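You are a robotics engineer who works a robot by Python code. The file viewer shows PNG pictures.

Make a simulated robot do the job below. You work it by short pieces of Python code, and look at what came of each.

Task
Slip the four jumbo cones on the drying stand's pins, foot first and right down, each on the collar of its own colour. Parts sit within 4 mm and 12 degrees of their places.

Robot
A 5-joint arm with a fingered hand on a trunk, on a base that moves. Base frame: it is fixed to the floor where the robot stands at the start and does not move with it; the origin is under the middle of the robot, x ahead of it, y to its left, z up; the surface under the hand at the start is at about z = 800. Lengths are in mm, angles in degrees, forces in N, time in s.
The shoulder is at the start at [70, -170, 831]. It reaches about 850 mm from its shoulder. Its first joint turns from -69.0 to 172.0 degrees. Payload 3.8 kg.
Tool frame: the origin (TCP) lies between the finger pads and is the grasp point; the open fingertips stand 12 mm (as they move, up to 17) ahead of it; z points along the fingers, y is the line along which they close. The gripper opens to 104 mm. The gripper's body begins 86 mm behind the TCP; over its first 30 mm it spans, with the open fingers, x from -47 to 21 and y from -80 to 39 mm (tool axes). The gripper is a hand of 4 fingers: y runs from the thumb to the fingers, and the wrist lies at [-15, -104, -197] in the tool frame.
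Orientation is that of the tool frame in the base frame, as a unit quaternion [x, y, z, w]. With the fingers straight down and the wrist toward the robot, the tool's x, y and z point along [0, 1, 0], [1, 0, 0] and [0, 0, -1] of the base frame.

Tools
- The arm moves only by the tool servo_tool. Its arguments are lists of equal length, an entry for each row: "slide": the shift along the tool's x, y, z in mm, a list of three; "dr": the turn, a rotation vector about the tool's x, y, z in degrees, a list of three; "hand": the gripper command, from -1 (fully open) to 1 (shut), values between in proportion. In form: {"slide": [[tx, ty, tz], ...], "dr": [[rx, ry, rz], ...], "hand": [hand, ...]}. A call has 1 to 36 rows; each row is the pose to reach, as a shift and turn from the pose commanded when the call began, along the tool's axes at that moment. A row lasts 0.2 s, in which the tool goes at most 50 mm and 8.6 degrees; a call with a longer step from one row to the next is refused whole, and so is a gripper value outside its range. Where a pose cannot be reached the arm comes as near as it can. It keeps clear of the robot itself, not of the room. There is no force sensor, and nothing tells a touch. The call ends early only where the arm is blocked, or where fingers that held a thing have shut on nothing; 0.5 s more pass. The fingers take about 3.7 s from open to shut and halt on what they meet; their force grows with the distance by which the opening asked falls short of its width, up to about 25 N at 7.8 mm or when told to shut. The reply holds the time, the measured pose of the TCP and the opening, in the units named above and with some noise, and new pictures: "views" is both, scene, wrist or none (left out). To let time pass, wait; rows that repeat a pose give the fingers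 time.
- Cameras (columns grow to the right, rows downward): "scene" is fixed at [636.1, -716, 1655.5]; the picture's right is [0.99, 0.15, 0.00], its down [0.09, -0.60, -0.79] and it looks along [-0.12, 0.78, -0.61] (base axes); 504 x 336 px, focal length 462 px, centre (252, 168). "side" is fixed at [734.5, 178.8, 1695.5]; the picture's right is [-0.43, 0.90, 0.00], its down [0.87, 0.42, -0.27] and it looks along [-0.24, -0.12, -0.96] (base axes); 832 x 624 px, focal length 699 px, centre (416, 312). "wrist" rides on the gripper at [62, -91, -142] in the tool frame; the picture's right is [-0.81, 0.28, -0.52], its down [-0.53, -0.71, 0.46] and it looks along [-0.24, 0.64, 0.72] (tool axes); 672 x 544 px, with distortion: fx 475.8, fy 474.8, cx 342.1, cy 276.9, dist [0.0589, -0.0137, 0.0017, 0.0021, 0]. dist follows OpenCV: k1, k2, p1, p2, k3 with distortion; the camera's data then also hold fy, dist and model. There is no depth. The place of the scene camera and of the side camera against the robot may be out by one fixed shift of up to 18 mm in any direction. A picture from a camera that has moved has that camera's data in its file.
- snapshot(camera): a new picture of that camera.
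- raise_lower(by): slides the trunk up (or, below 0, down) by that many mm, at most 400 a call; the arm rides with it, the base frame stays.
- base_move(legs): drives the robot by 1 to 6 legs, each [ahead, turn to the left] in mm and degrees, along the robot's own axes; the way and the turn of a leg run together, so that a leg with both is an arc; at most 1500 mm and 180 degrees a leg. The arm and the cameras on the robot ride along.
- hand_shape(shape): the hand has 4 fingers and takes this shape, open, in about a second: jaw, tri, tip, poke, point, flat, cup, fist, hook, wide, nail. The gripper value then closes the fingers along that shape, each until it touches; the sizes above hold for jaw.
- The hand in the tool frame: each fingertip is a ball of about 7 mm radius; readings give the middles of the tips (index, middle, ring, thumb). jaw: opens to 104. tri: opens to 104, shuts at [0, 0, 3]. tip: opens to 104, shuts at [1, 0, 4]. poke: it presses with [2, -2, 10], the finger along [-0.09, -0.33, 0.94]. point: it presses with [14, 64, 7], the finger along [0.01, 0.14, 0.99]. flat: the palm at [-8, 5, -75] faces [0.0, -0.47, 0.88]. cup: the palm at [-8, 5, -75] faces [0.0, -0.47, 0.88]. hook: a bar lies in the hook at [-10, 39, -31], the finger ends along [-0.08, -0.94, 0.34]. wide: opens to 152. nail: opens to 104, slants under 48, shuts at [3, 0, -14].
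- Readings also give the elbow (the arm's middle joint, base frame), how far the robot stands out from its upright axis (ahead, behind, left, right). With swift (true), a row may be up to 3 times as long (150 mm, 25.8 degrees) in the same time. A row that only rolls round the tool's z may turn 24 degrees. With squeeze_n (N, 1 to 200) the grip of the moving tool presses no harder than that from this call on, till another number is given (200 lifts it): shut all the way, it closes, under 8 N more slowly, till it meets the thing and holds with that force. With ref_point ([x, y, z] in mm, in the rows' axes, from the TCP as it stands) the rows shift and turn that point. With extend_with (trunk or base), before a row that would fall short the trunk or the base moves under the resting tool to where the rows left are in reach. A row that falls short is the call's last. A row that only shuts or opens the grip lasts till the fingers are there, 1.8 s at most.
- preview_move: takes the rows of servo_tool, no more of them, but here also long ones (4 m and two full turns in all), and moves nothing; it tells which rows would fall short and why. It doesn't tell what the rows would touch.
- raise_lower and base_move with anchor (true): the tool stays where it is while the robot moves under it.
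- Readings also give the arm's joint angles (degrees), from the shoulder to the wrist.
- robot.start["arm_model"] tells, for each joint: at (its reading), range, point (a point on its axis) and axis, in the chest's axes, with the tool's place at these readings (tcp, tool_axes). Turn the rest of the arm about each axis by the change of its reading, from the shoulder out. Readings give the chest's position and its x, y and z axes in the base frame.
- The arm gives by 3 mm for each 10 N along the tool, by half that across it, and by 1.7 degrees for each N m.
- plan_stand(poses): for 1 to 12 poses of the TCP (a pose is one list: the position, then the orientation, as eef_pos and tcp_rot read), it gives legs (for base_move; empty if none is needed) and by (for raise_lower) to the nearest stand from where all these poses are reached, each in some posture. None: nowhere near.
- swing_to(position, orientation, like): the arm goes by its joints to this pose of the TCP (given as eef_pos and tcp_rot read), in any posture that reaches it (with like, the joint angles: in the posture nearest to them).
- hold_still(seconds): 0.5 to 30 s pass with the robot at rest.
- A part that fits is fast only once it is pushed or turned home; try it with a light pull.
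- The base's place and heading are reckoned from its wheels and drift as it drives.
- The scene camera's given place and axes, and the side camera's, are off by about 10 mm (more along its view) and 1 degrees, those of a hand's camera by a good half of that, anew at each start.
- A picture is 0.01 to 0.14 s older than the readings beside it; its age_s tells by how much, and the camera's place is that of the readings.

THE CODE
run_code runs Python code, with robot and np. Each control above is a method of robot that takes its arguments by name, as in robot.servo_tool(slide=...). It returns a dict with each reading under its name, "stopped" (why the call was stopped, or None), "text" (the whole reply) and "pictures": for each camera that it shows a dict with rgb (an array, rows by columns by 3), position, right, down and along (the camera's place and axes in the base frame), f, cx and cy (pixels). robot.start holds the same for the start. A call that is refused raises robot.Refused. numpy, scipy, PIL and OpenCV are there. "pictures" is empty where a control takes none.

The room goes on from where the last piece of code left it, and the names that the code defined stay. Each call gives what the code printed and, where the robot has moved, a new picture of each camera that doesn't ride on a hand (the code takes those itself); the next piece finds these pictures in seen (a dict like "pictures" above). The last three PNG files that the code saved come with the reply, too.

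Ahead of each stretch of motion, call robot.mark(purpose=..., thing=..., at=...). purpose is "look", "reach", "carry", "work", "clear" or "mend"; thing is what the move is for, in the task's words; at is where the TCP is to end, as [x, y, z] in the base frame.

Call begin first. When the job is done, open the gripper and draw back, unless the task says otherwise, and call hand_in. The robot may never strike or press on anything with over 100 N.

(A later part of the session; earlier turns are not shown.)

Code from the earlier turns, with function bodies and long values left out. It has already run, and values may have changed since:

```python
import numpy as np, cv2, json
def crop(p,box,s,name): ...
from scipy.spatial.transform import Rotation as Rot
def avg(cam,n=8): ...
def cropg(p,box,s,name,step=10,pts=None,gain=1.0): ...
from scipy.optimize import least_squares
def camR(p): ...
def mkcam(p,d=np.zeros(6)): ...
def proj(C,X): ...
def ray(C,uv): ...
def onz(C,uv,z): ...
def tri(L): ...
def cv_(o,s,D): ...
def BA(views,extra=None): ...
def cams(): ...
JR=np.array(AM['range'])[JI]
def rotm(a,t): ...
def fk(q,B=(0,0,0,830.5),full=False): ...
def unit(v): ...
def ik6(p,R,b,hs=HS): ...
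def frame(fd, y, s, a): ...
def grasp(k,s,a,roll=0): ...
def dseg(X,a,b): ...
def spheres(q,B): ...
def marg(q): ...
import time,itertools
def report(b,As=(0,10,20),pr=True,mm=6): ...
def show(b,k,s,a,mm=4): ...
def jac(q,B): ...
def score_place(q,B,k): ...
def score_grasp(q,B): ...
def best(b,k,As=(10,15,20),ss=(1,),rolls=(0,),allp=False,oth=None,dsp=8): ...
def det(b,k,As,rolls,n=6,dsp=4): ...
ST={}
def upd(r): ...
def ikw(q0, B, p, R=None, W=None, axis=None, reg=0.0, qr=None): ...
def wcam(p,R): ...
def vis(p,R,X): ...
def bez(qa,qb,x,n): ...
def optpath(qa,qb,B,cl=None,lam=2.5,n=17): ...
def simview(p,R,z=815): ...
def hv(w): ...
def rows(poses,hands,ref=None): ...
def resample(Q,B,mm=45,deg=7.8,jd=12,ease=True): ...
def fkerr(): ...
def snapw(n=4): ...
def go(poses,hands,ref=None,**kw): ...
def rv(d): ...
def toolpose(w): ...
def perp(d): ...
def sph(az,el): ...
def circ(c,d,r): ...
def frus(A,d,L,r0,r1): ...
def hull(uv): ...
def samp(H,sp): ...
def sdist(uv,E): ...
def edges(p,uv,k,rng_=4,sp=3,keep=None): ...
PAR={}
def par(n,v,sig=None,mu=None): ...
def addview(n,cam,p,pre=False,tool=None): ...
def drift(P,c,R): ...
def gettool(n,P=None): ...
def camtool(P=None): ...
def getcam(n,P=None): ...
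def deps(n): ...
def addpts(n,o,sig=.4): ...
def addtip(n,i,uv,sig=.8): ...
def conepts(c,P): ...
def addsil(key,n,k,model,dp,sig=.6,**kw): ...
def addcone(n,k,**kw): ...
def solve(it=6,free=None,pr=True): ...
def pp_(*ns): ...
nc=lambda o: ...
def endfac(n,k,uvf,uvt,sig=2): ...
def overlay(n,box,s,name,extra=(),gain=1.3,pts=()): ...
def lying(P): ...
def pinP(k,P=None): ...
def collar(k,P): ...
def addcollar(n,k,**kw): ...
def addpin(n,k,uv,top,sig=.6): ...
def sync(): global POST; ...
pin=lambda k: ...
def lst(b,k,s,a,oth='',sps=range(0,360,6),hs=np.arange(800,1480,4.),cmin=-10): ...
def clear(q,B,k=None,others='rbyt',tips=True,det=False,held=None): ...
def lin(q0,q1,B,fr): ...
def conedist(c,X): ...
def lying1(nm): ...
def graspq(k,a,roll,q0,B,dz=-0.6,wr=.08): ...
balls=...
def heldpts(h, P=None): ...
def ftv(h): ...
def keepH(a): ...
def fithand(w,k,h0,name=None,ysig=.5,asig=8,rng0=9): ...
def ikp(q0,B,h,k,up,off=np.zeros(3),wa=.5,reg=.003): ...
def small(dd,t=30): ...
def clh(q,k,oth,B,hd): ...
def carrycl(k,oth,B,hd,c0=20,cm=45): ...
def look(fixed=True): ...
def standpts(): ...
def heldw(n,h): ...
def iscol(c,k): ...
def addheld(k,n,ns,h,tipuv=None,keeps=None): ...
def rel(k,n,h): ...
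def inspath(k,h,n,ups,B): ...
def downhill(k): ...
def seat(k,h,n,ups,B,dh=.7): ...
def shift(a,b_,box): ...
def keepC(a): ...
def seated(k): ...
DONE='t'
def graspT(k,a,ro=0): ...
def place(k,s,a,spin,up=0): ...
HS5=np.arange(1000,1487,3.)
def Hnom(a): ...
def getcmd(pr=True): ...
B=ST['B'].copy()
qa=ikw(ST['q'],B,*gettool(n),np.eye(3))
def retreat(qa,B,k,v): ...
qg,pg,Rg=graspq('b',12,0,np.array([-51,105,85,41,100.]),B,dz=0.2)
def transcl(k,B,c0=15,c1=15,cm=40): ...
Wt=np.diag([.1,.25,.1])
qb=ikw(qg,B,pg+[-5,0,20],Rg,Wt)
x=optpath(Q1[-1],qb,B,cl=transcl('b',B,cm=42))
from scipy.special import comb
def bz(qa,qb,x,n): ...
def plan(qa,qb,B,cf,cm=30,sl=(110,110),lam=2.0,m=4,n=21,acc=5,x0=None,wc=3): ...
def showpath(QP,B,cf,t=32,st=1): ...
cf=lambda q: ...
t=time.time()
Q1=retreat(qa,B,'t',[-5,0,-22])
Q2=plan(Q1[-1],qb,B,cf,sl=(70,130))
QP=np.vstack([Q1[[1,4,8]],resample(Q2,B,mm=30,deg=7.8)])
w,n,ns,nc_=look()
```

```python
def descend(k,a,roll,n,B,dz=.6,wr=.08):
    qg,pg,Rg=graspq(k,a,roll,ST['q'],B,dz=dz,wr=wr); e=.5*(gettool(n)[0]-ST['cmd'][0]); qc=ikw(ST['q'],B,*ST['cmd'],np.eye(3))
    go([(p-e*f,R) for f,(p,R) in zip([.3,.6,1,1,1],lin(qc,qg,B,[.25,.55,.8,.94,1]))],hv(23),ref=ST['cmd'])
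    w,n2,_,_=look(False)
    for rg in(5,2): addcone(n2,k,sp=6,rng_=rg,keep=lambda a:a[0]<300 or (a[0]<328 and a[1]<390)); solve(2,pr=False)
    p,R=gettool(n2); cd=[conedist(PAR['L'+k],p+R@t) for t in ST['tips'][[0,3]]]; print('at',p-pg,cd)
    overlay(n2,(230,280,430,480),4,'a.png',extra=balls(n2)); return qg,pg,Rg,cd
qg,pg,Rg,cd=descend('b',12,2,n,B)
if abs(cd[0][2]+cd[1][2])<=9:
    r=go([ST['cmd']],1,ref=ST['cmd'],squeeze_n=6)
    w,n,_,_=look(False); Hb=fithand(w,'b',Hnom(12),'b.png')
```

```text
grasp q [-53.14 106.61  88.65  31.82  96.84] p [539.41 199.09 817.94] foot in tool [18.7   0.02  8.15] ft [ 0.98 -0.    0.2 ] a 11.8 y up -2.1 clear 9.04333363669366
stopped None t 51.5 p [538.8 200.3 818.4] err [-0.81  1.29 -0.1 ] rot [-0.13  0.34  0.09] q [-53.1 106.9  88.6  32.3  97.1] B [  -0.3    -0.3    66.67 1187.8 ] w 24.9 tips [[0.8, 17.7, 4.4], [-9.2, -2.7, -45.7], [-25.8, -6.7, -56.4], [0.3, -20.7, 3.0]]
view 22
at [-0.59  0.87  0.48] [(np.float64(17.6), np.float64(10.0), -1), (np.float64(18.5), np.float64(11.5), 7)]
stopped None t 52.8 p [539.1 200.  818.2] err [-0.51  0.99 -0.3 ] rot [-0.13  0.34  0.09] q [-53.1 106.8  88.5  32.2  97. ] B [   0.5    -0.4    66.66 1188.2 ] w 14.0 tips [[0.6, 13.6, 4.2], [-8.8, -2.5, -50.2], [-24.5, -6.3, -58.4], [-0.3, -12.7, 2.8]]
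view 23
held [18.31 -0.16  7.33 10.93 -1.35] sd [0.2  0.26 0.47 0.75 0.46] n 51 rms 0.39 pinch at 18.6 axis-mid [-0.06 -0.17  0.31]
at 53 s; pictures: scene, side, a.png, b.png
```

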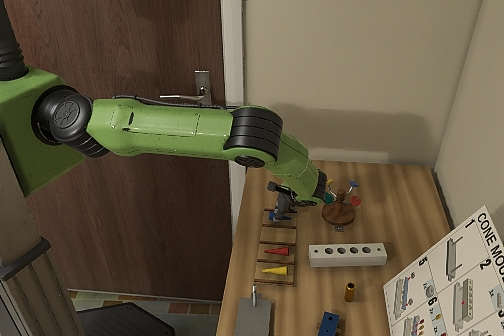

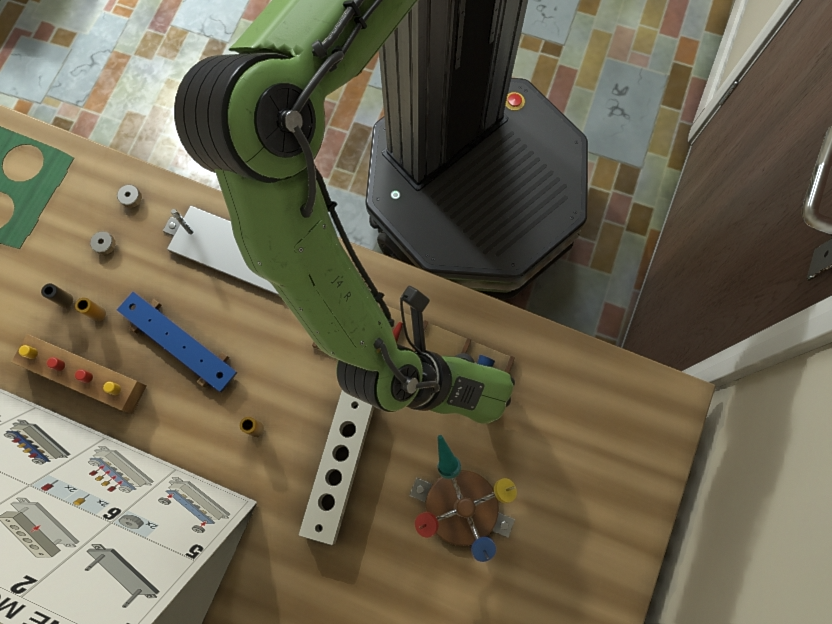

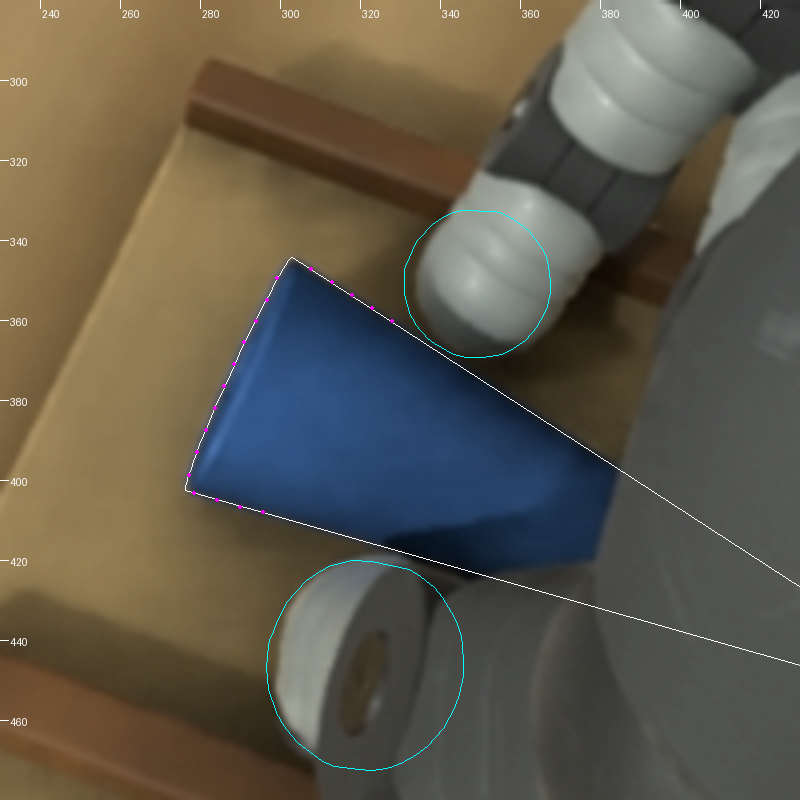

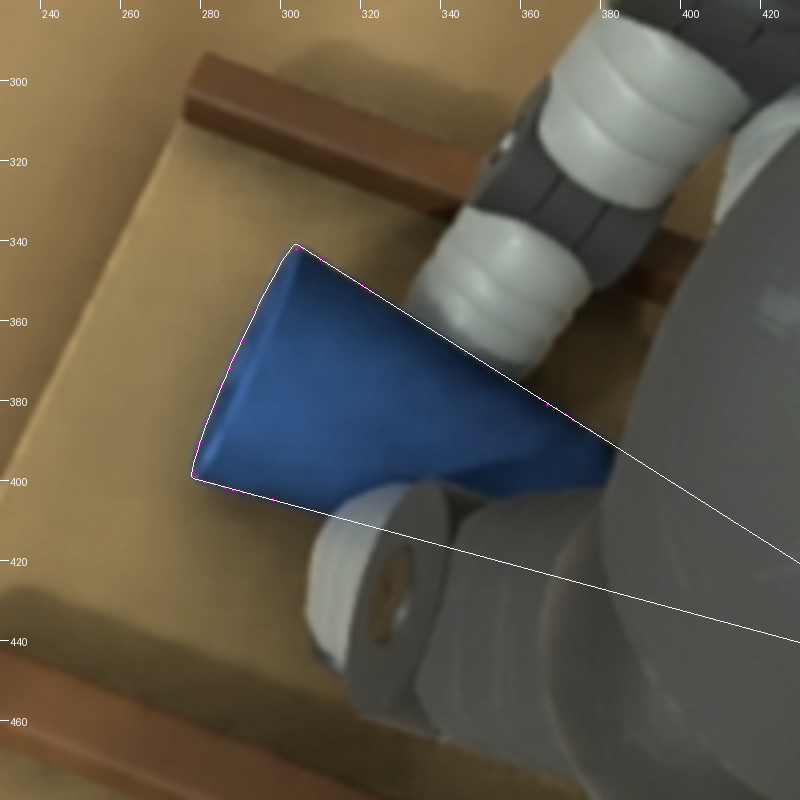

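```python
hd=(Hb[:3],-ftv(Hb)); qa=ikw(ST['q'],B,*ST['cmd'],np.eye(3))
q1=ikw(qa,B,ST['cmd'][0]+[-4,0,16],Rg,Wt)
qb=ikp(np.array([-51,125,87,-14,55.]),B,Hb,'b',28); print(qb,ikp.err)
cf=lambda q:clh(q,'b',DONE,B,hd)
qm=ikw((q1+qb)/2,B,np.array([590,260,980.]),reg=.01); print(qm,small(cf(qm),60))
x0=np.tile((qm-(q1+qb)/2),4)
Q2=plan(q1,qb,B,cf,cm=32,sl=(110,160),x0=x0,n=31,wc=4)
QP=np.vstack([qa+(q1-qa)*np.array([.15,.5,1])[:,None],resample(Q2,B,mm=28,deg=7.5)]); showpath(QP,B,cf)
```

```text
[-51.9  125.44  88.53 -19.06  56.98] (np.float64(2.1903266532128494e-05), np.float64(0.0005614926871913604))
[-34.36 109.27  76.86  57.24  82.26] {}
[-53. 107.  88.  33.  96.] [539. 199. 821.] {'table': 7, 'tray': -5, 'conet': 17}
[-53. 107.  87.  36.  95.] [538. 199. 826.] {'table': 12, 'tray': 0, 'conet': 17}
[-52. 107.  86.  39.  94.] [536. 199. 834.] {'table': 20, 'tray': 8, 'conet': 16}
[-50. 107.  88.  38.  91.] [535. 210. 841.] {'table': 27, 'tray': 15, 'conet': 17}
[-48. 108.  90.  36.  87.] [536. 230. 856.] {'tray': 29, 'conet': 25}
[-45. 109.  91.  33.  83.] [542. 251. 871.] {}
[-43. 111.  92.  30.  80.] [552. 269. 886.] {}
[-41. 112.  93.  26.  77.] [566. 285. 900.] {}
[-40. 114.  93.  22.  74.] [584. 300. 913.] {}
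[-39. 116.  93.  18.  72.] [604. 311. 925.] {}
[-39. 117.  93.  12.  70.] [626. 320. 935.] {'cy': 32}
[-40. 119.  93.   7.  67.] [650. 325. 942.] {}
[-41. 120.  92.   1.  65.] [673. 325. 944.] {'cy': 32}
[-44. 122.  91.  -5.  63.] [696. 322. 943.] {}
[-46. 123.  91. -11.  60.] [718. 316. 938.] {'ownpin': 27}
[-50. 125.  89. -16.  58.] [738. 308. 932.] {'ownpin': 11}
[-52. 125.  89. -19.  57.] [747. 303. 928.] {'ownpin': 6}
17 every row is in reach
at 53 s; pictures: scene, side
```

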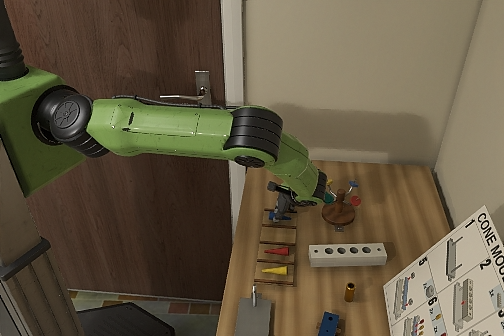

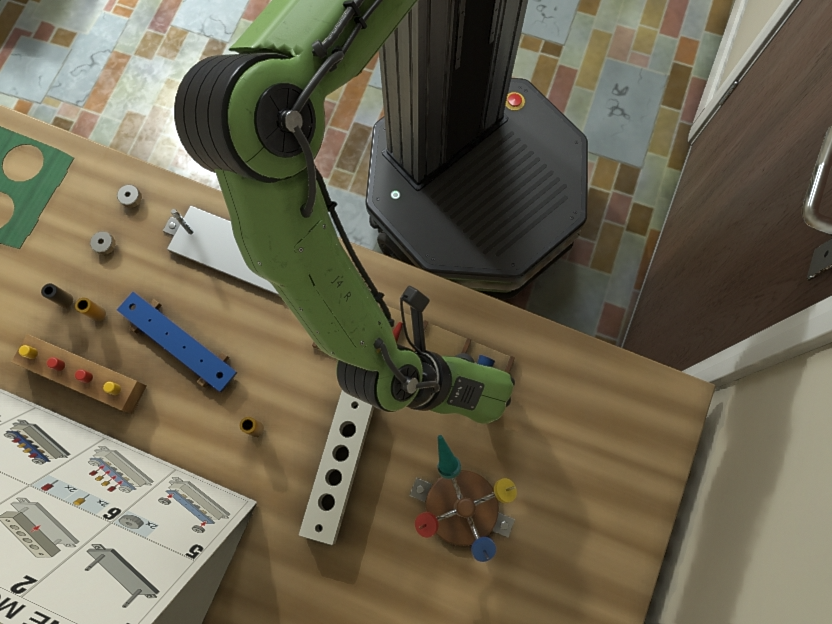

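```python
robot.mark(purpose='carry',thing='blue cone',at=fk(ikp(qb,B,Hb,'b',0),B)[0].round(1).tolist())
r=go([fk(q,B) for q in QP],1,ref=ST['cmd'])
w,n,ns,nc_=look(); Hb=fithand(w,'b',Hb); rel('b',n,Hb)
overlay(n,(60,200,460,544),3,'a.png',extra=standpts()+[heldw(n,Hb)]); overlay(ns,(415,470,545,610),6,'b.png',extra=standpts()+[heldw(n,Hb)]); overlay(nc_,(330,145,385,210),14,'c.png',extra=standpts()+[heldw(n,Hb)]);
```

```text
stopped None t 56.7 p [746.5 302.9 927.8] err [-0.76  0.03 -0.21] rot [0.11 0.26 0.04] q [-51.5 125.3  88.8 -19.   56.8] B [   0.7    -0.5    66.66 1188.6 ] w 14.9 tips [[0.6, 13.6, 4.2], [-7.7, -3.0, -52.9], [-25.2, -5.7, -61.1], [0.4, -14.2, 3.0]]
view 24
held [18.59 -0.19  7.03 10.99  0.25] sd [0.19 0.26 0.46 0.74 0.44] n 49 rms 0.2 pinch at 18.4 axis-mid [ 0.02  0.03 -0.08]
up 27.74 across 1.14 depth -0.66 | ang across -1.5 depth -0.7
at 57 s; pictures: scene, side, a.png, b.png, c.png
```

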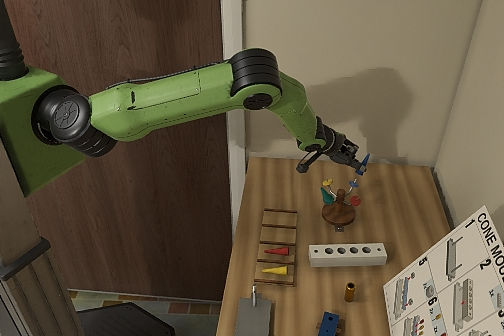

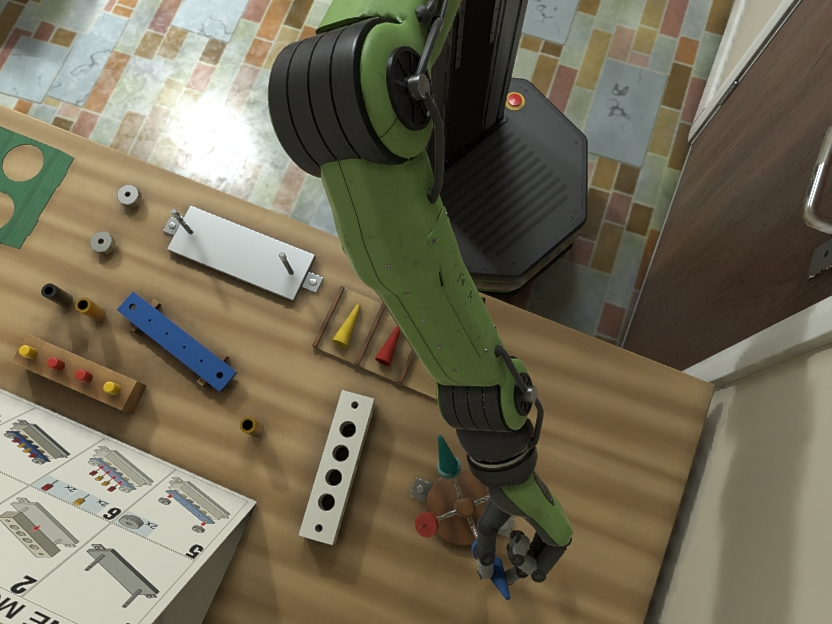

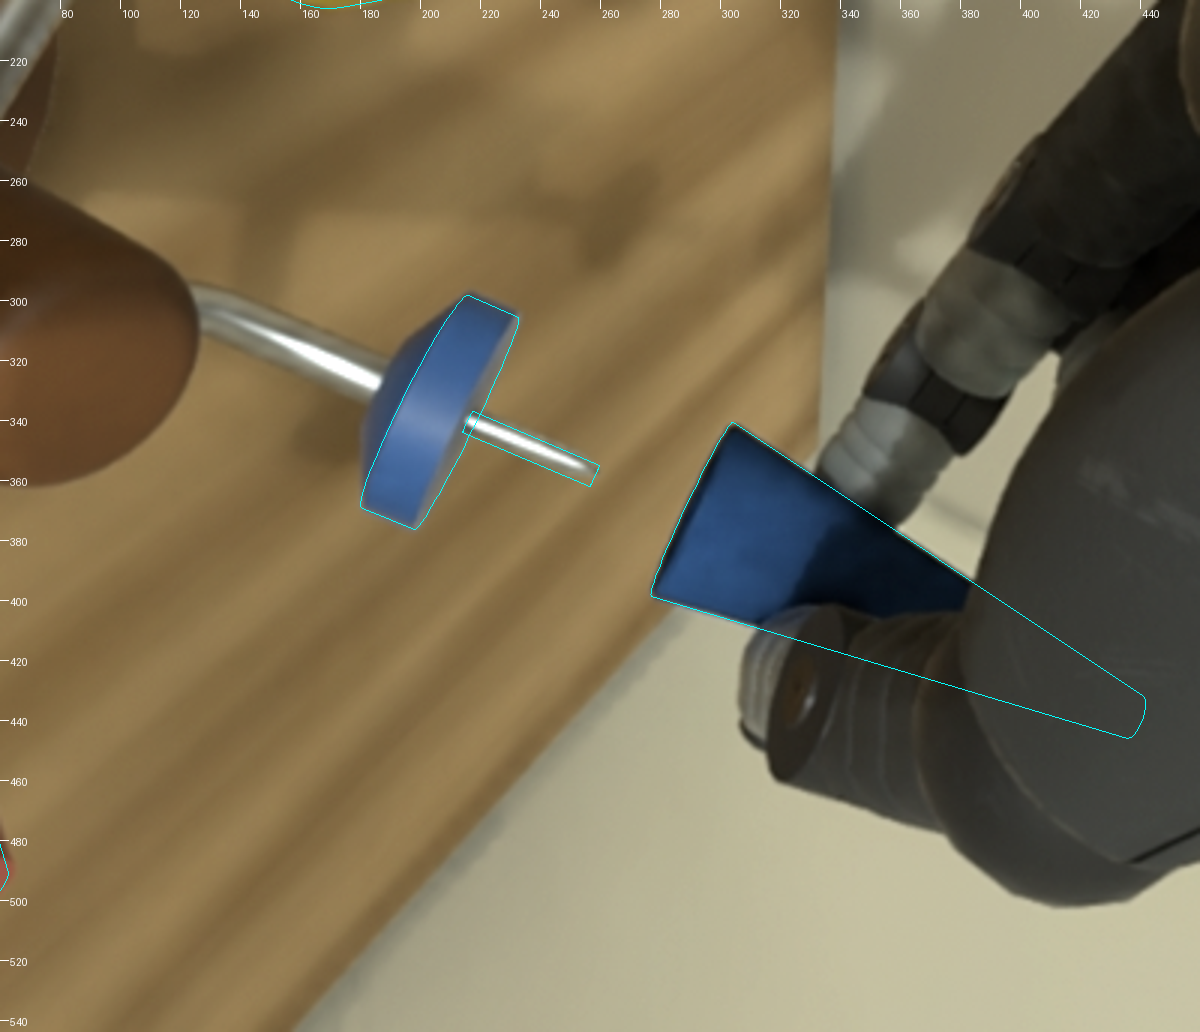

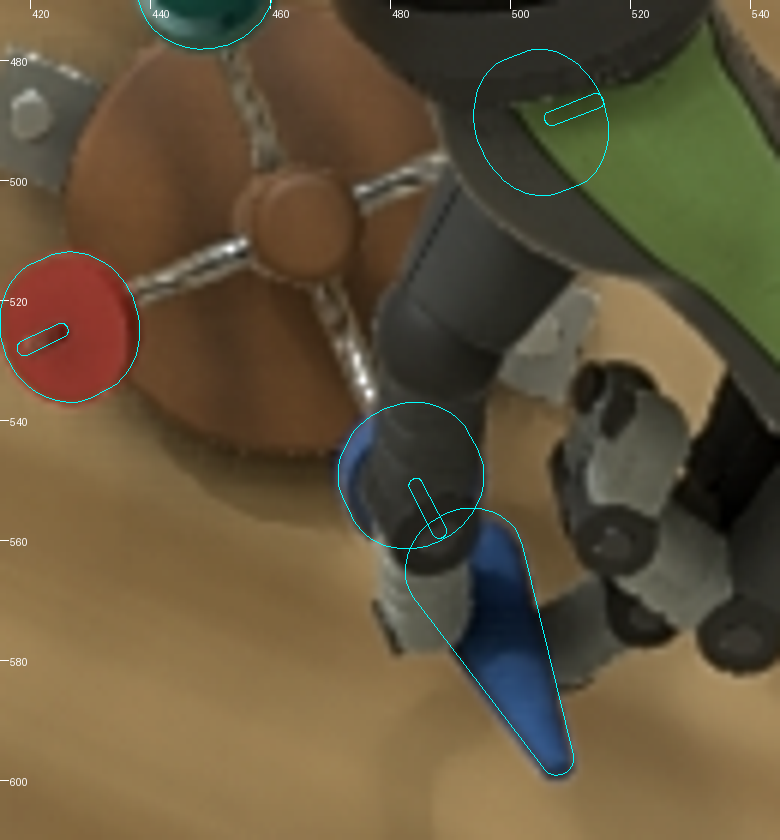

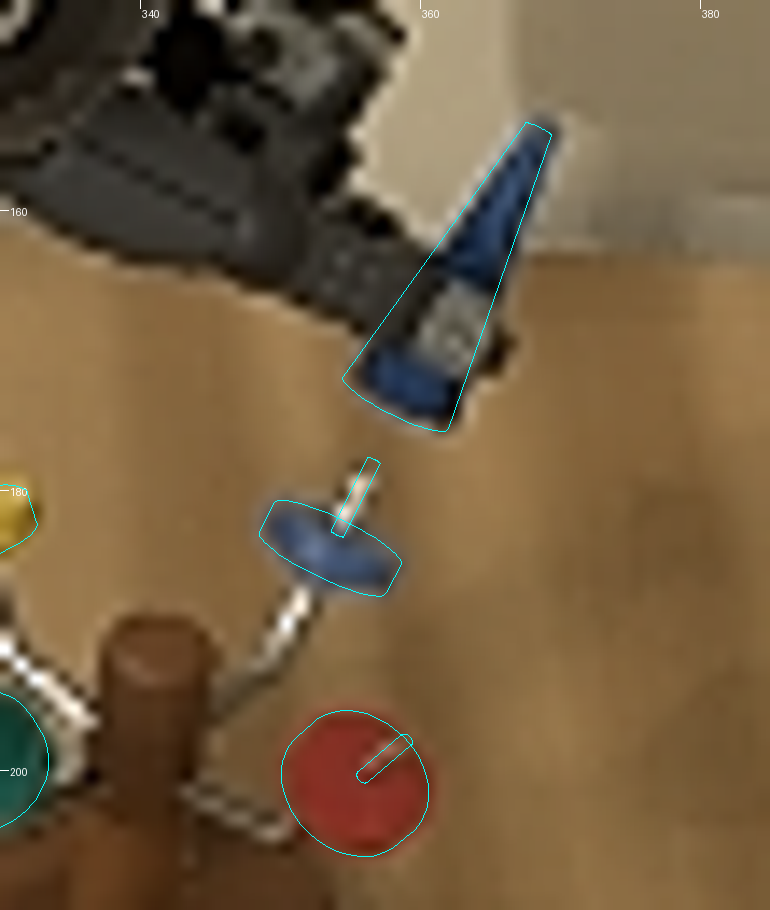

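```python
def nodome(n,k):
    C=getcam(n); P,d=pin(k); H=hull(proj(C,np.vstack([circ(P-6*d,d,11.5),circ(P-9*d,d,8.5),circ(P-12*d,d,4),circ(P-30*d,d,4)]))).astype(np.float32); H2=hull(proj(C,frus(P,d,17,2.5,2.5))).astype(np.float32)
    return lambda a:cv2.pointPolygonTest(H,(float(a[0]),float(a[1])),True)<-1 and cv2.pointPolygonTest(H2,(float(a[0]),float(a[1])),True)<0
addpin(n,'b',(60+591/3,200+474/3),1)
for it in range(2):
    kb=nodome(n,'b')
    print(addcollar(n,'b',sp=2.5,rng_=3,keep=lambda a:kb(a) and (a[1]<305 or (a[1]>366 and a[0]<197))),addcollar(n,'y',sp=5,rng_=4,keep=nodome(n,'y')),addcollar(n,'r',sp=5,rng_=4,keep=nodome(n,'r')),
      addheld('b',n,ns,Hb,None,keeps=lambda a:a[1]>586 or (a[0]>497 and a[1]<570)))
    solve(3,pr=it)
pp_('wrist','stand','sdim','dpb','n'+n,'H'+n); Hb=PAR['H'+n].copy(); sync(); rel('b',n,Hb); getcmd(); print(gettool(n)[0]-ST['cmd'][0])
overlay(n,(0,100,400,544),2.6,'a.png',extra=standpts()[:4]);
def insert(k,h,n,ups,B,ef=.7):
    e=ef*(gettool(n)[0]-ST['cmd'][0]); P,d=pin(k); qc=ikw(ST['q'],B,*ST['cmd'],np.eye(3)); p,R=fk(qc,B); up0=(p+e+R@h[:3]-P)@d
    q=ikp(qc,B,h,k,up0,off=-e); dq=qc-q; out=[]
    for u in ups:
        q=ikp(q,B,h,k,u,off=-e+downhill(k)*.4*np.clip((11-u)/9,0,1)); f=np.clip((u-20)/(up0-20),0,1); out.append(fk(q+f*dq,B))
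    print('dq',dq,'end q',q,np.round(ikp.err,2),small(clear(q,B,k,others=DONE,det=True))); return out
PI=insert('b',Hb,n,[25,22,19,16.5,14,11,7.5,4,1.5,0],B)
print(robot.preview_move(**rows(PI,1,ST['cmd']))['text'])
```

```text
18 44 3 [42, 24]
16 45 3 [42, 26]
step 0.091 worst [(('pin', 'b', 1, 'w24'), np.float64(1.9)), (('pt', 'wnm', 'sc'), np.float64(1.9)), (('sil', 'Ct', 'si'), np.float64(1.8)), (('tip', 1, 'w4'), np.float64(1.5)), (('sil', 'Cr', 'w24'), np.float64(1.4)), (('pin', 'y', 1, 'sc'), np.float64(1.3)), ('lying', np.float64(1.3))]
wrist [ 1.61 -3.87  9.03  0.88 -0.12  0.02] +- [0.32 0.32 0.37 0.07 0.08 0.07]
stand [701.35 248.24 885.34  50.21 -41.46  29.85] +- [0.29 0.37 0.34 0.18 0.19 0.56]
sdim [13.23  6.24 15.63] +- [0.04 0.09 0.16]
dpb [ 0.11  0.05  0.02 -0.32  0.03] +- [0.22 0.22 0.18 0.64 0.69]
nw24 [ 0.25  0.07 -0.37 -0.03 -0.12  0.03] +- [0.36 0.33 0.3  0.09 0.09 0.09]
Hw24 [18.49  0.24  7.67 11.03  0.19] +- [0.2  0.34 0.49 0.5  0.32]
up 27.59 across 0.92 depth 0.62 | ang across -1.4 depth -0.9
cmd [747.21 303.16 928.58] vs tracked [-0.05  0.29  0.56] [ 0.03  0.   -0.01] meas-cmd [-0.71 -0.26 -0.78] [0.08 0.26 0.05] off manifold [ 0.05 -0.01  0.03]
[-0.52  0.33 -0.9 ]
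dq [-0.55  0.57  0.68 -2.67  2.16] end q [-55.23 126.35  90.31 -23.23  57.85] [0. 0.] {'cy': 20}
every row is in reach
fingertips at the last pose, as now bent (base frame): [[739.0, 305.0, 897.0], [698.0, 295.0, 940.0], [700.0, 299.0, 958.0], [743.0, 280.0, 907.0]]
at 57 s; pictures: scene, side, a.png
```

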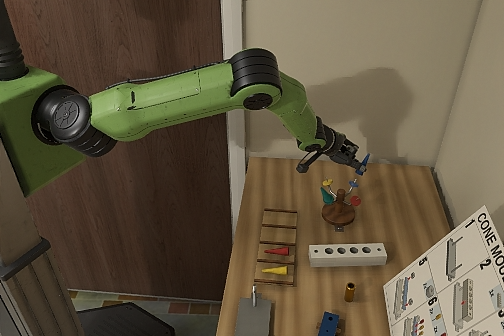

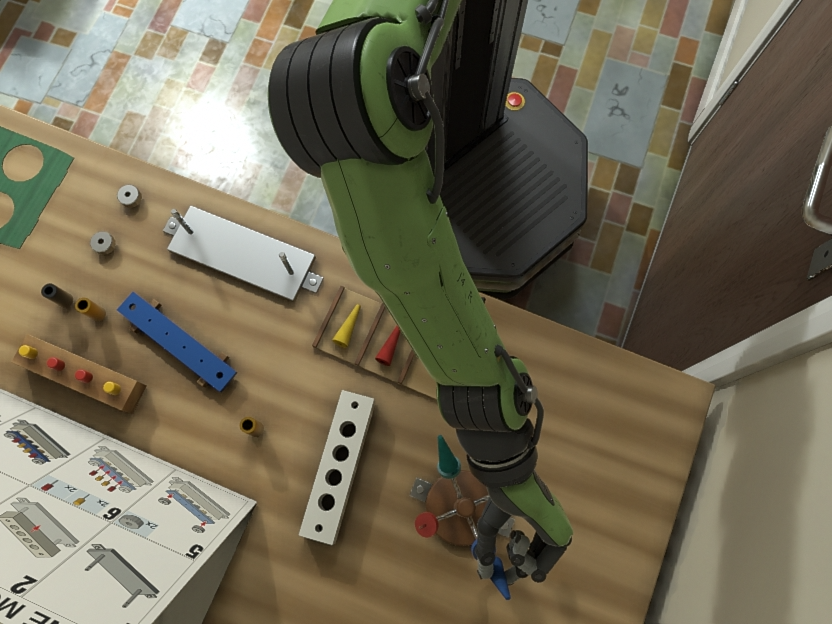

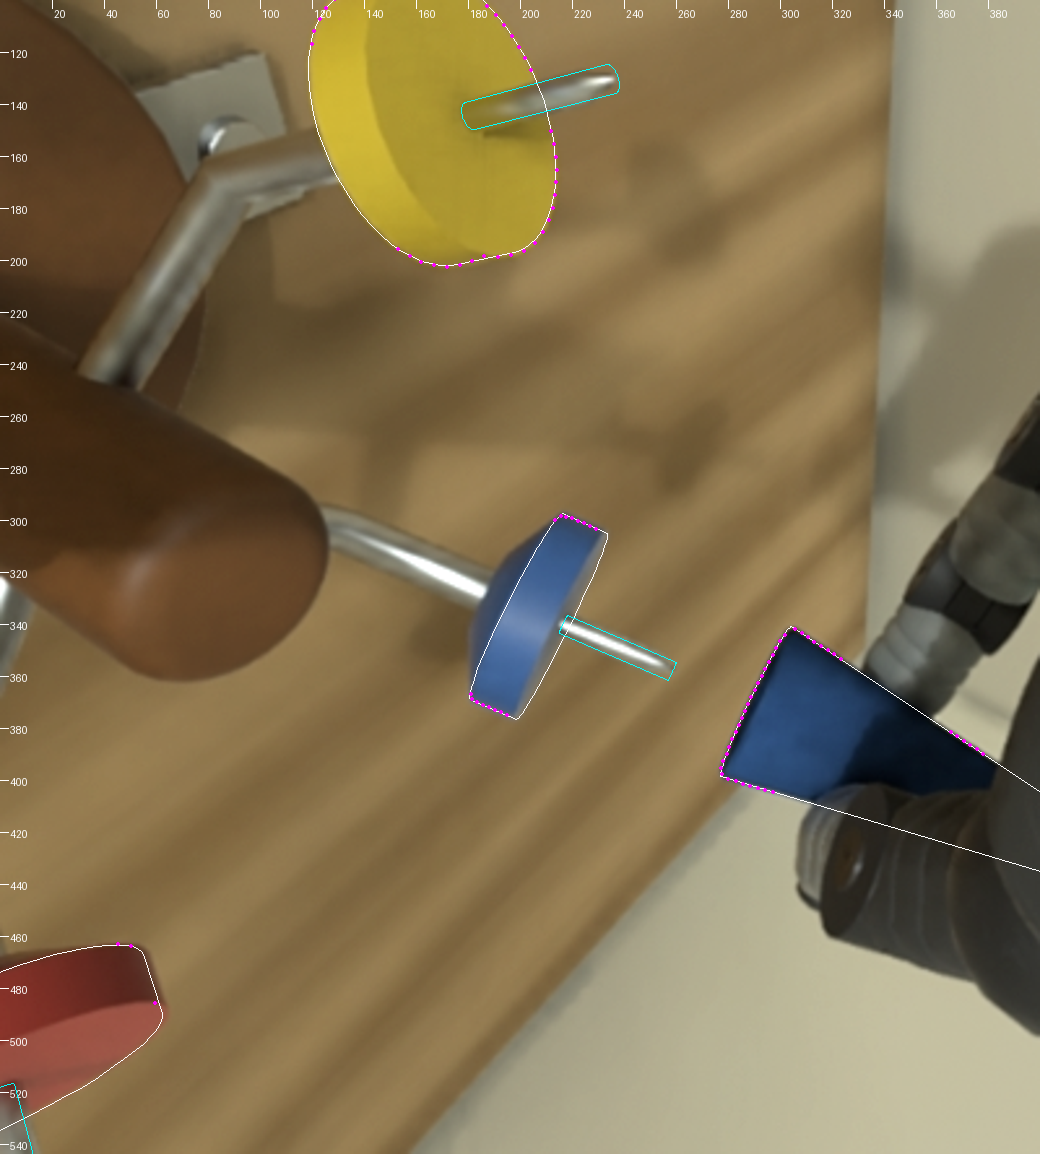

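```python
r=go(PI,1,ref=ST['cmd'])
w,n,ns,nc_=look(); rel('b',n,Hb)
overlay(n,(160,280,420,500),4,'a.png',extra=[heldw(n,Hb)],gain=1.5); overlay(ns,(440,500,545,610),7,'b.png',extra=[seated('b')]);
```

```text
stopped None t 59.0 p [738.9 292.6 903.7] err [ 0.76 -0.31 -0.65] rot [0.14 0.09 0.23] q [-55.  126.2  90.5 -23.2  57.7] B [   0.7    -0.3    66.66 1188.6 ] w 15.2 tips [[0.9, 14.2, 2.6], [-7.7, -3.0, -52.9], [-25.2, -5.7, -61.1], [0.4, -14.2, 3.0]]
view 25
up 0.10 across -0.28 depth 0.52 | ang across -0.0 depth 0.0
at 59 s; pictures: scene, side, a.png, b.png
```

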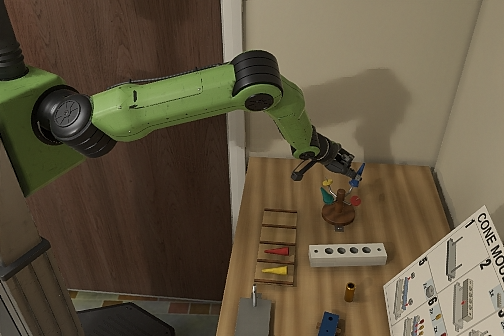

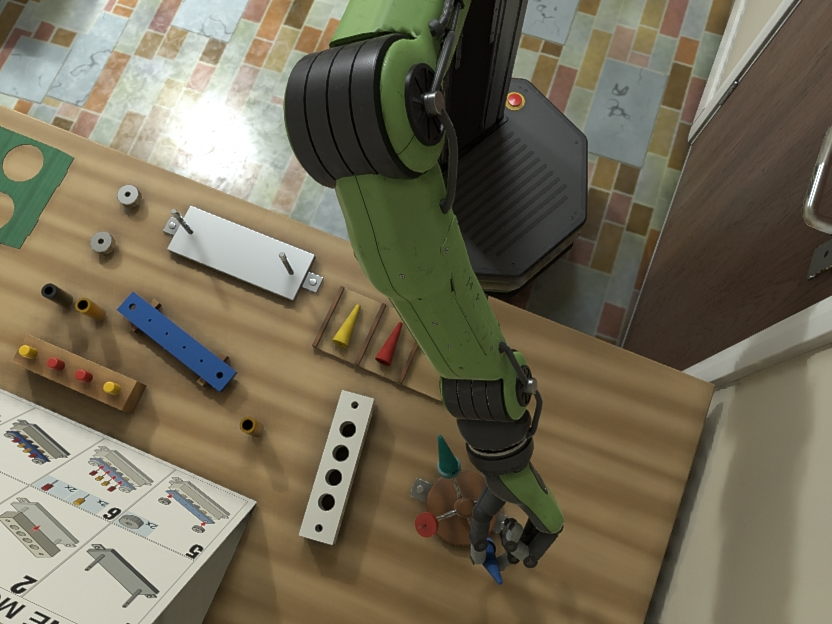

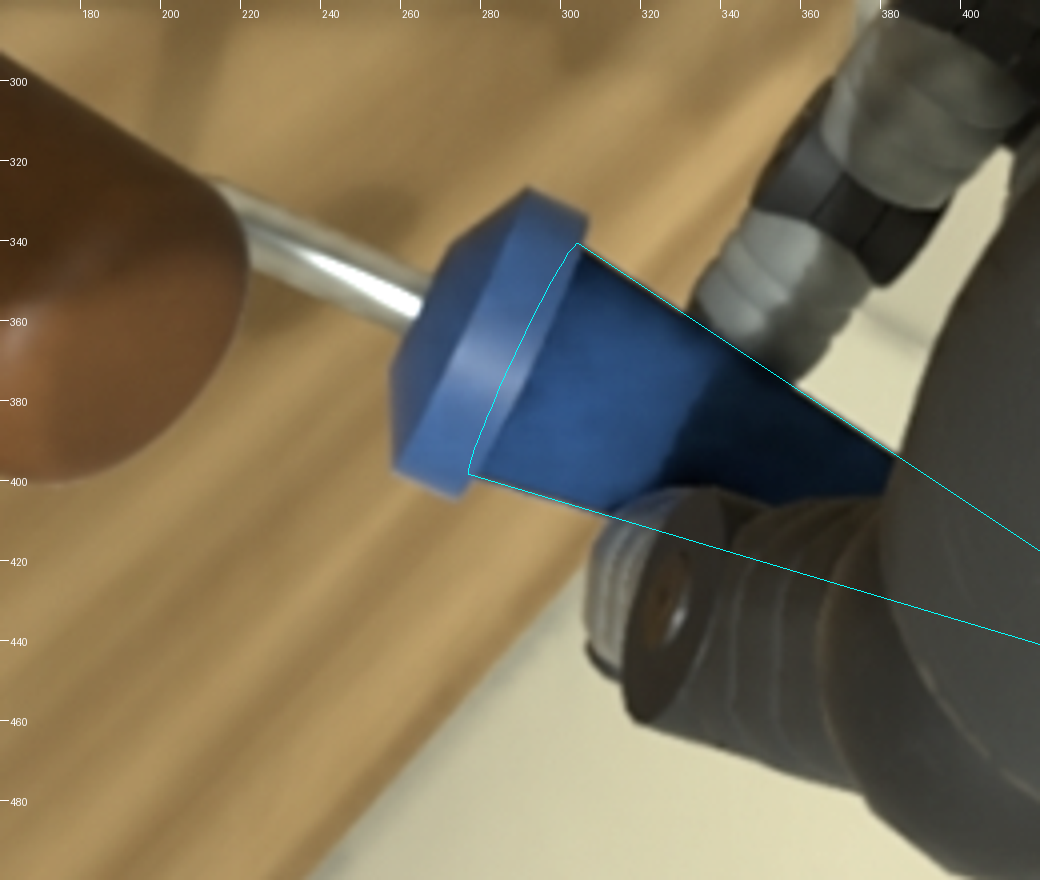

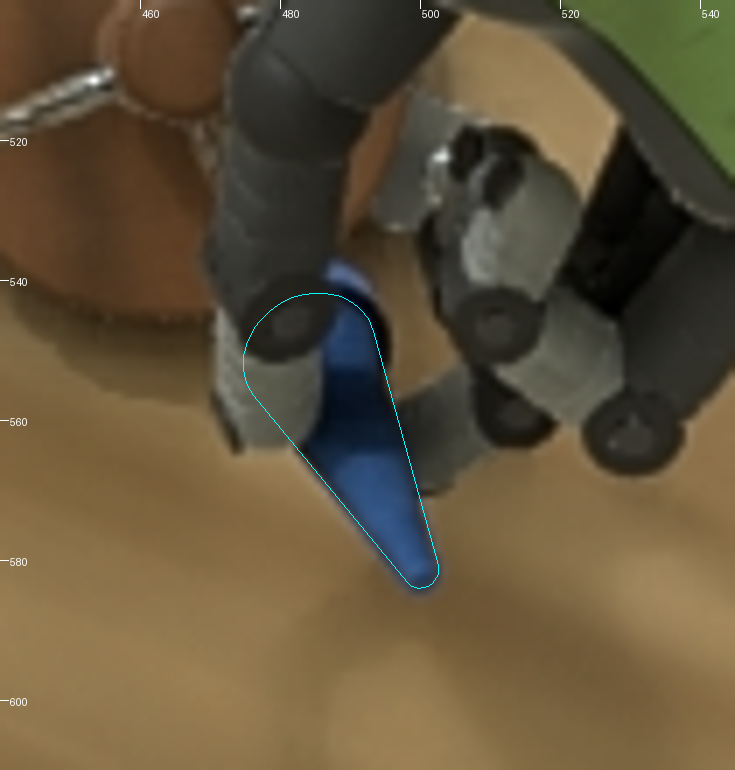

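```python
robot.mark(purpose='clear',thing='blue cone',at=(ST['p']+ST['R']@np.array([-15,0,-30.])).round(1).tolist())
r=go([ST['cmd']],hv(30),ref=ST['cmd']); DONE='tb'
w,n,ns,nc_=look()
overlay(n,(160,280,420,500),4,'a.png',extra=[seated('b')],gain=1.5)
b=tuple(ST['B'][:3])
for a in(6,10,14): lst(b,'r',1,a,'tb',cmin=6,sps=range(0,360,4),hs=HS5)
for a in(10,16): lst(b,'y',1,a,'tbr',cmin=12,sps=range(0,360,2),hs=HS5)
```

```text
stopped None t 60.5 p [738.9 292.7 903.7] err [ 0.76 -0.21 -0.65] rot [0.01 0.09 0.  ] q [-55.  126.2  90.4 -23.1  57.6] B [   0.7    -0.4    66.66 1188.6 ] w 30.5 tips [[0.5, 22.3, 4.3], [-8.6, -2.8, -48.7], [-25.0, -6.9, -56.3], [0.2, -23.2, 3.9]]
view 26
  a6 sp8 [ 10.  57. 102. -78.   1.] h1132 m13 pe14 spn12 spu9 {'rod': 19, 'cb': 21, 'coneb': 24, 'ct': 20, 'conet': 11} [566. 221. 930.]
  a10 sp0 [ 20.  52.  98. -87.  -4.] h1128 m15 pe8 spn7 spu5 {'rod': 22, 'cb': 21, 'coneb': 22, 'conet': 20} [573. 242. 947.]
  a10 sp4 [ 12.  53.  98. -79.   1.] h1164 m15 pe12 spn11 spu8 {'cb': 22, 'coneb': 23, 'ct': 25, 'conet': 18} [570. 231. 944.]
  a10 sp8 [  7.  55.  99. -73.   5.] h1183 m7 pe20 spn17 spu13 {'cb': 23, 'ct': 24, 'conet': 13} [568. 219. 940.]
  a10 sp12 [  2.  57.  99. -67.   9.] h1192 m-38 pe50 spn41 spu30 {'cb': 25, 'ct': 24, 'conet': 7} [567. 207. 936.]
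  a14 sp0 [ 14.  50.  93. -79.   2.] h1196 m17 pe10 spn10 spu7 {'cb': 24, 'coneb': 24, 'conet': 23} [575. 240. 958.]
  a14 sp4 [  9.  51.  93. -72.   5.] h1218 m14 pe16 spn15 spu10 {'cb': 24, 'conet': 21} [573. 228. 955.]
  a14 sp8 [  5.  52.  94. -66.   8.] h1231 m-2 pe29 spn25 spu18 {'conet': 15} [571. 216. 951.]
  a14 sp12 [  1.  54.  94. -61.  11.] h1237 m-112 pe99 spn80 spu54 {'conet': 11} [569. 204. 947.]
  a14 sp16 [ -3.  57.  96. -56.  14.] h1237 m-27 pe73 spn55 spu35 {'conet': 7} [569. 192. 943.]
  a14 sp68 [-3. 48. 46. 45. -5.] h1329 m35 pe10 spn4 spu3 {'block': 14, 'ct': 23, 'conet': 8} [634.  69. 868.]
  a14 sp72 [-4. 50. 47. 48. -4.] h1305 m36 pe9 spn4 spu3 {'block': 7, 'ct': 24, 'conet': 10} [644.  63. 862.]
  a14 sp356 [ 21.  49.  93. -87.  -2.] h1157 m16 pe8 spn7 spu5 {'cb': 23, 'coneb': 23} [579. 252. 961.]
  a10 sp242 [ 24.  21.   3.  49. -94.] h1470 m-84 pe55 spn3 spu7 {} [558. 137. 876.]
  a10 sp244 [ 16.  22.  19.  40. -92.] h1472 m-27 pe82 spn6 spu10 {} [563. 133. 879.]
  a10 sp246 [  8.  24.  37.  29. -89.] h1456 m23 pe22 spn2 spu3 {} [567. 130. 882.]
  a10 sp248 [ -0.  28.  55.  18. -84.] h1420 m47 pe12 spn1 spu2 {} [572. 127. 885.]
  a10 sp250 [ -7.  34.  72.   7. -78.] h1368 m55 pe9 spn1 spu1 {} [576. 125. 888.]
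  a10 sp252 [-12.  42.  86.  -2. -70.] h1312 m47 pe8 spn2 spu1 {} [581. 122. 891.]
  a10 sp254 [-15.  50.  94.  -7. -62.] h1270 m40 pe8 spn3 spu1 {'conet': 24} [586. 120. 894.]
  a10 sp256 [-18.  56.  98.  -9. -56.] h1243 m37 pe9 spn4 spu1 {'conet': 23} [591. 118. 897.]
  a10 sp258 [-20.  61. 100.  -9. -51.] h1227 m35 pe11 spn6 spu2 {'conet': 22} [596. 116. 900.]
  a10 sp260 [-22.  65. 100.  -7. -48.] h1218 m35 pe13 spn8 spu3 {'conet': 21} [601. 114. 903.]
  a10 sp262 [-23.  69. 101.  -6. -45.] h1212 m33 pe16 spn10 spu5 {'conet': 19} [607. 112. 906.]
  a10 sp264 [-24.  72. 100.  -4. -42.] h1208 m30 pe19 spn13 spu8 {'conet': 19} [612. 111. 909.]
  a10 sp266 [-26.  74. 100.  -1. -40.] h1205 m26 pe21 spn15 spu11 {'conet': 16} [618. 110. 912.]
  a10 sp268 [-27.  76.  99.   1. -38.] h1203 m24 pe23 spn17 spu14 {'ct': 25, 'conet': 13} [623. 109. 914.]
  a16 sp218 [-45. 131. 124. -85.  38.] h1021 m10 pe9 spn5 spu4 {'tray': 19} [509. 193. 852.]
  a16 sp218 [-64. 140. 116. -91.  54.] h1105 m-2 pe6 spn3 spu2 {'tray': 19} [509. 193. 852.]
  a16 sp246 [  7.  24.  40.  22. -85.] h1469 m28 pe19 spn2 spu2 {} [558. 134. 896.]
  a16 sp248 [ -3.  30.  65.   6. -79.] h1411 m52 pe10 spn1 spu1 {} [563. 131. 899.]
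  a16 sp250 [-12.  45.  93. -14. -64.] h1294 m41 pe8 spn2 spu0 {} [568. 128. 902.]
  a16 sp252 [-18.  60. 105. -22. -48.] h1216 m30 pe12 spn7 spu1 {} [573. 126. 905.]
  a16 sp254 [-20.  67. 107. -21. -42.] h1199 m27 pe19 spn14 spu1 {} [578. 123. 908.]
  a16 sp256 [-22.  71. 107. -20. -38.] h1194 m22 pe36 spn27 spu2 {} [583. 121. 911.]
  a16 sp258 [-24.  74. 107. -17. -35.] h1192 m-42 pe96 spn76 spu15 {} [588. 119. 914.]
  a16 sp260 [-25.  76. 106. -15. -33.] h1192 m-496 pe445 spn356 spu117 {'conet': 25} [593. 117. 917.]
  a16 sp262 [-26.  78. 105. -12. -32.] h1193 m-44 pe97 spn77 spu36 {'conet': 24} [599. 116. 920.]
  a16 sp264 [-27.  80. 104. -10. -30.] h1194 m-12 pe70 spn54 spu33 {'conet': 22} [604. 114. 923.]
  a16 sp266 [-29.  82. 103.  -7. -29.] h1194 m-15 pe67 spn51 spu38 {'conet': 20} [609. 113. 926.]
  a16 sp268 [-30.  84. 102.  -4. -28.] h1195 m-46 pe81 spn59 spu53 {'conet': 17} [615. 112. 928.]
  a16 sp270 [-31.  85. 101.  -1. -27.] h1196 m-153 pe136 spn94 spu95 {'conet': 15} [621. 111. 931.]
  a16 sp272 [-31.  87. 100.   2. -26.] h1196 m-1732 pe976 spn617 spu688 {'conet': 13} [626. 111. 934.]
at 61 s; pictures: scene, side, a.png
```

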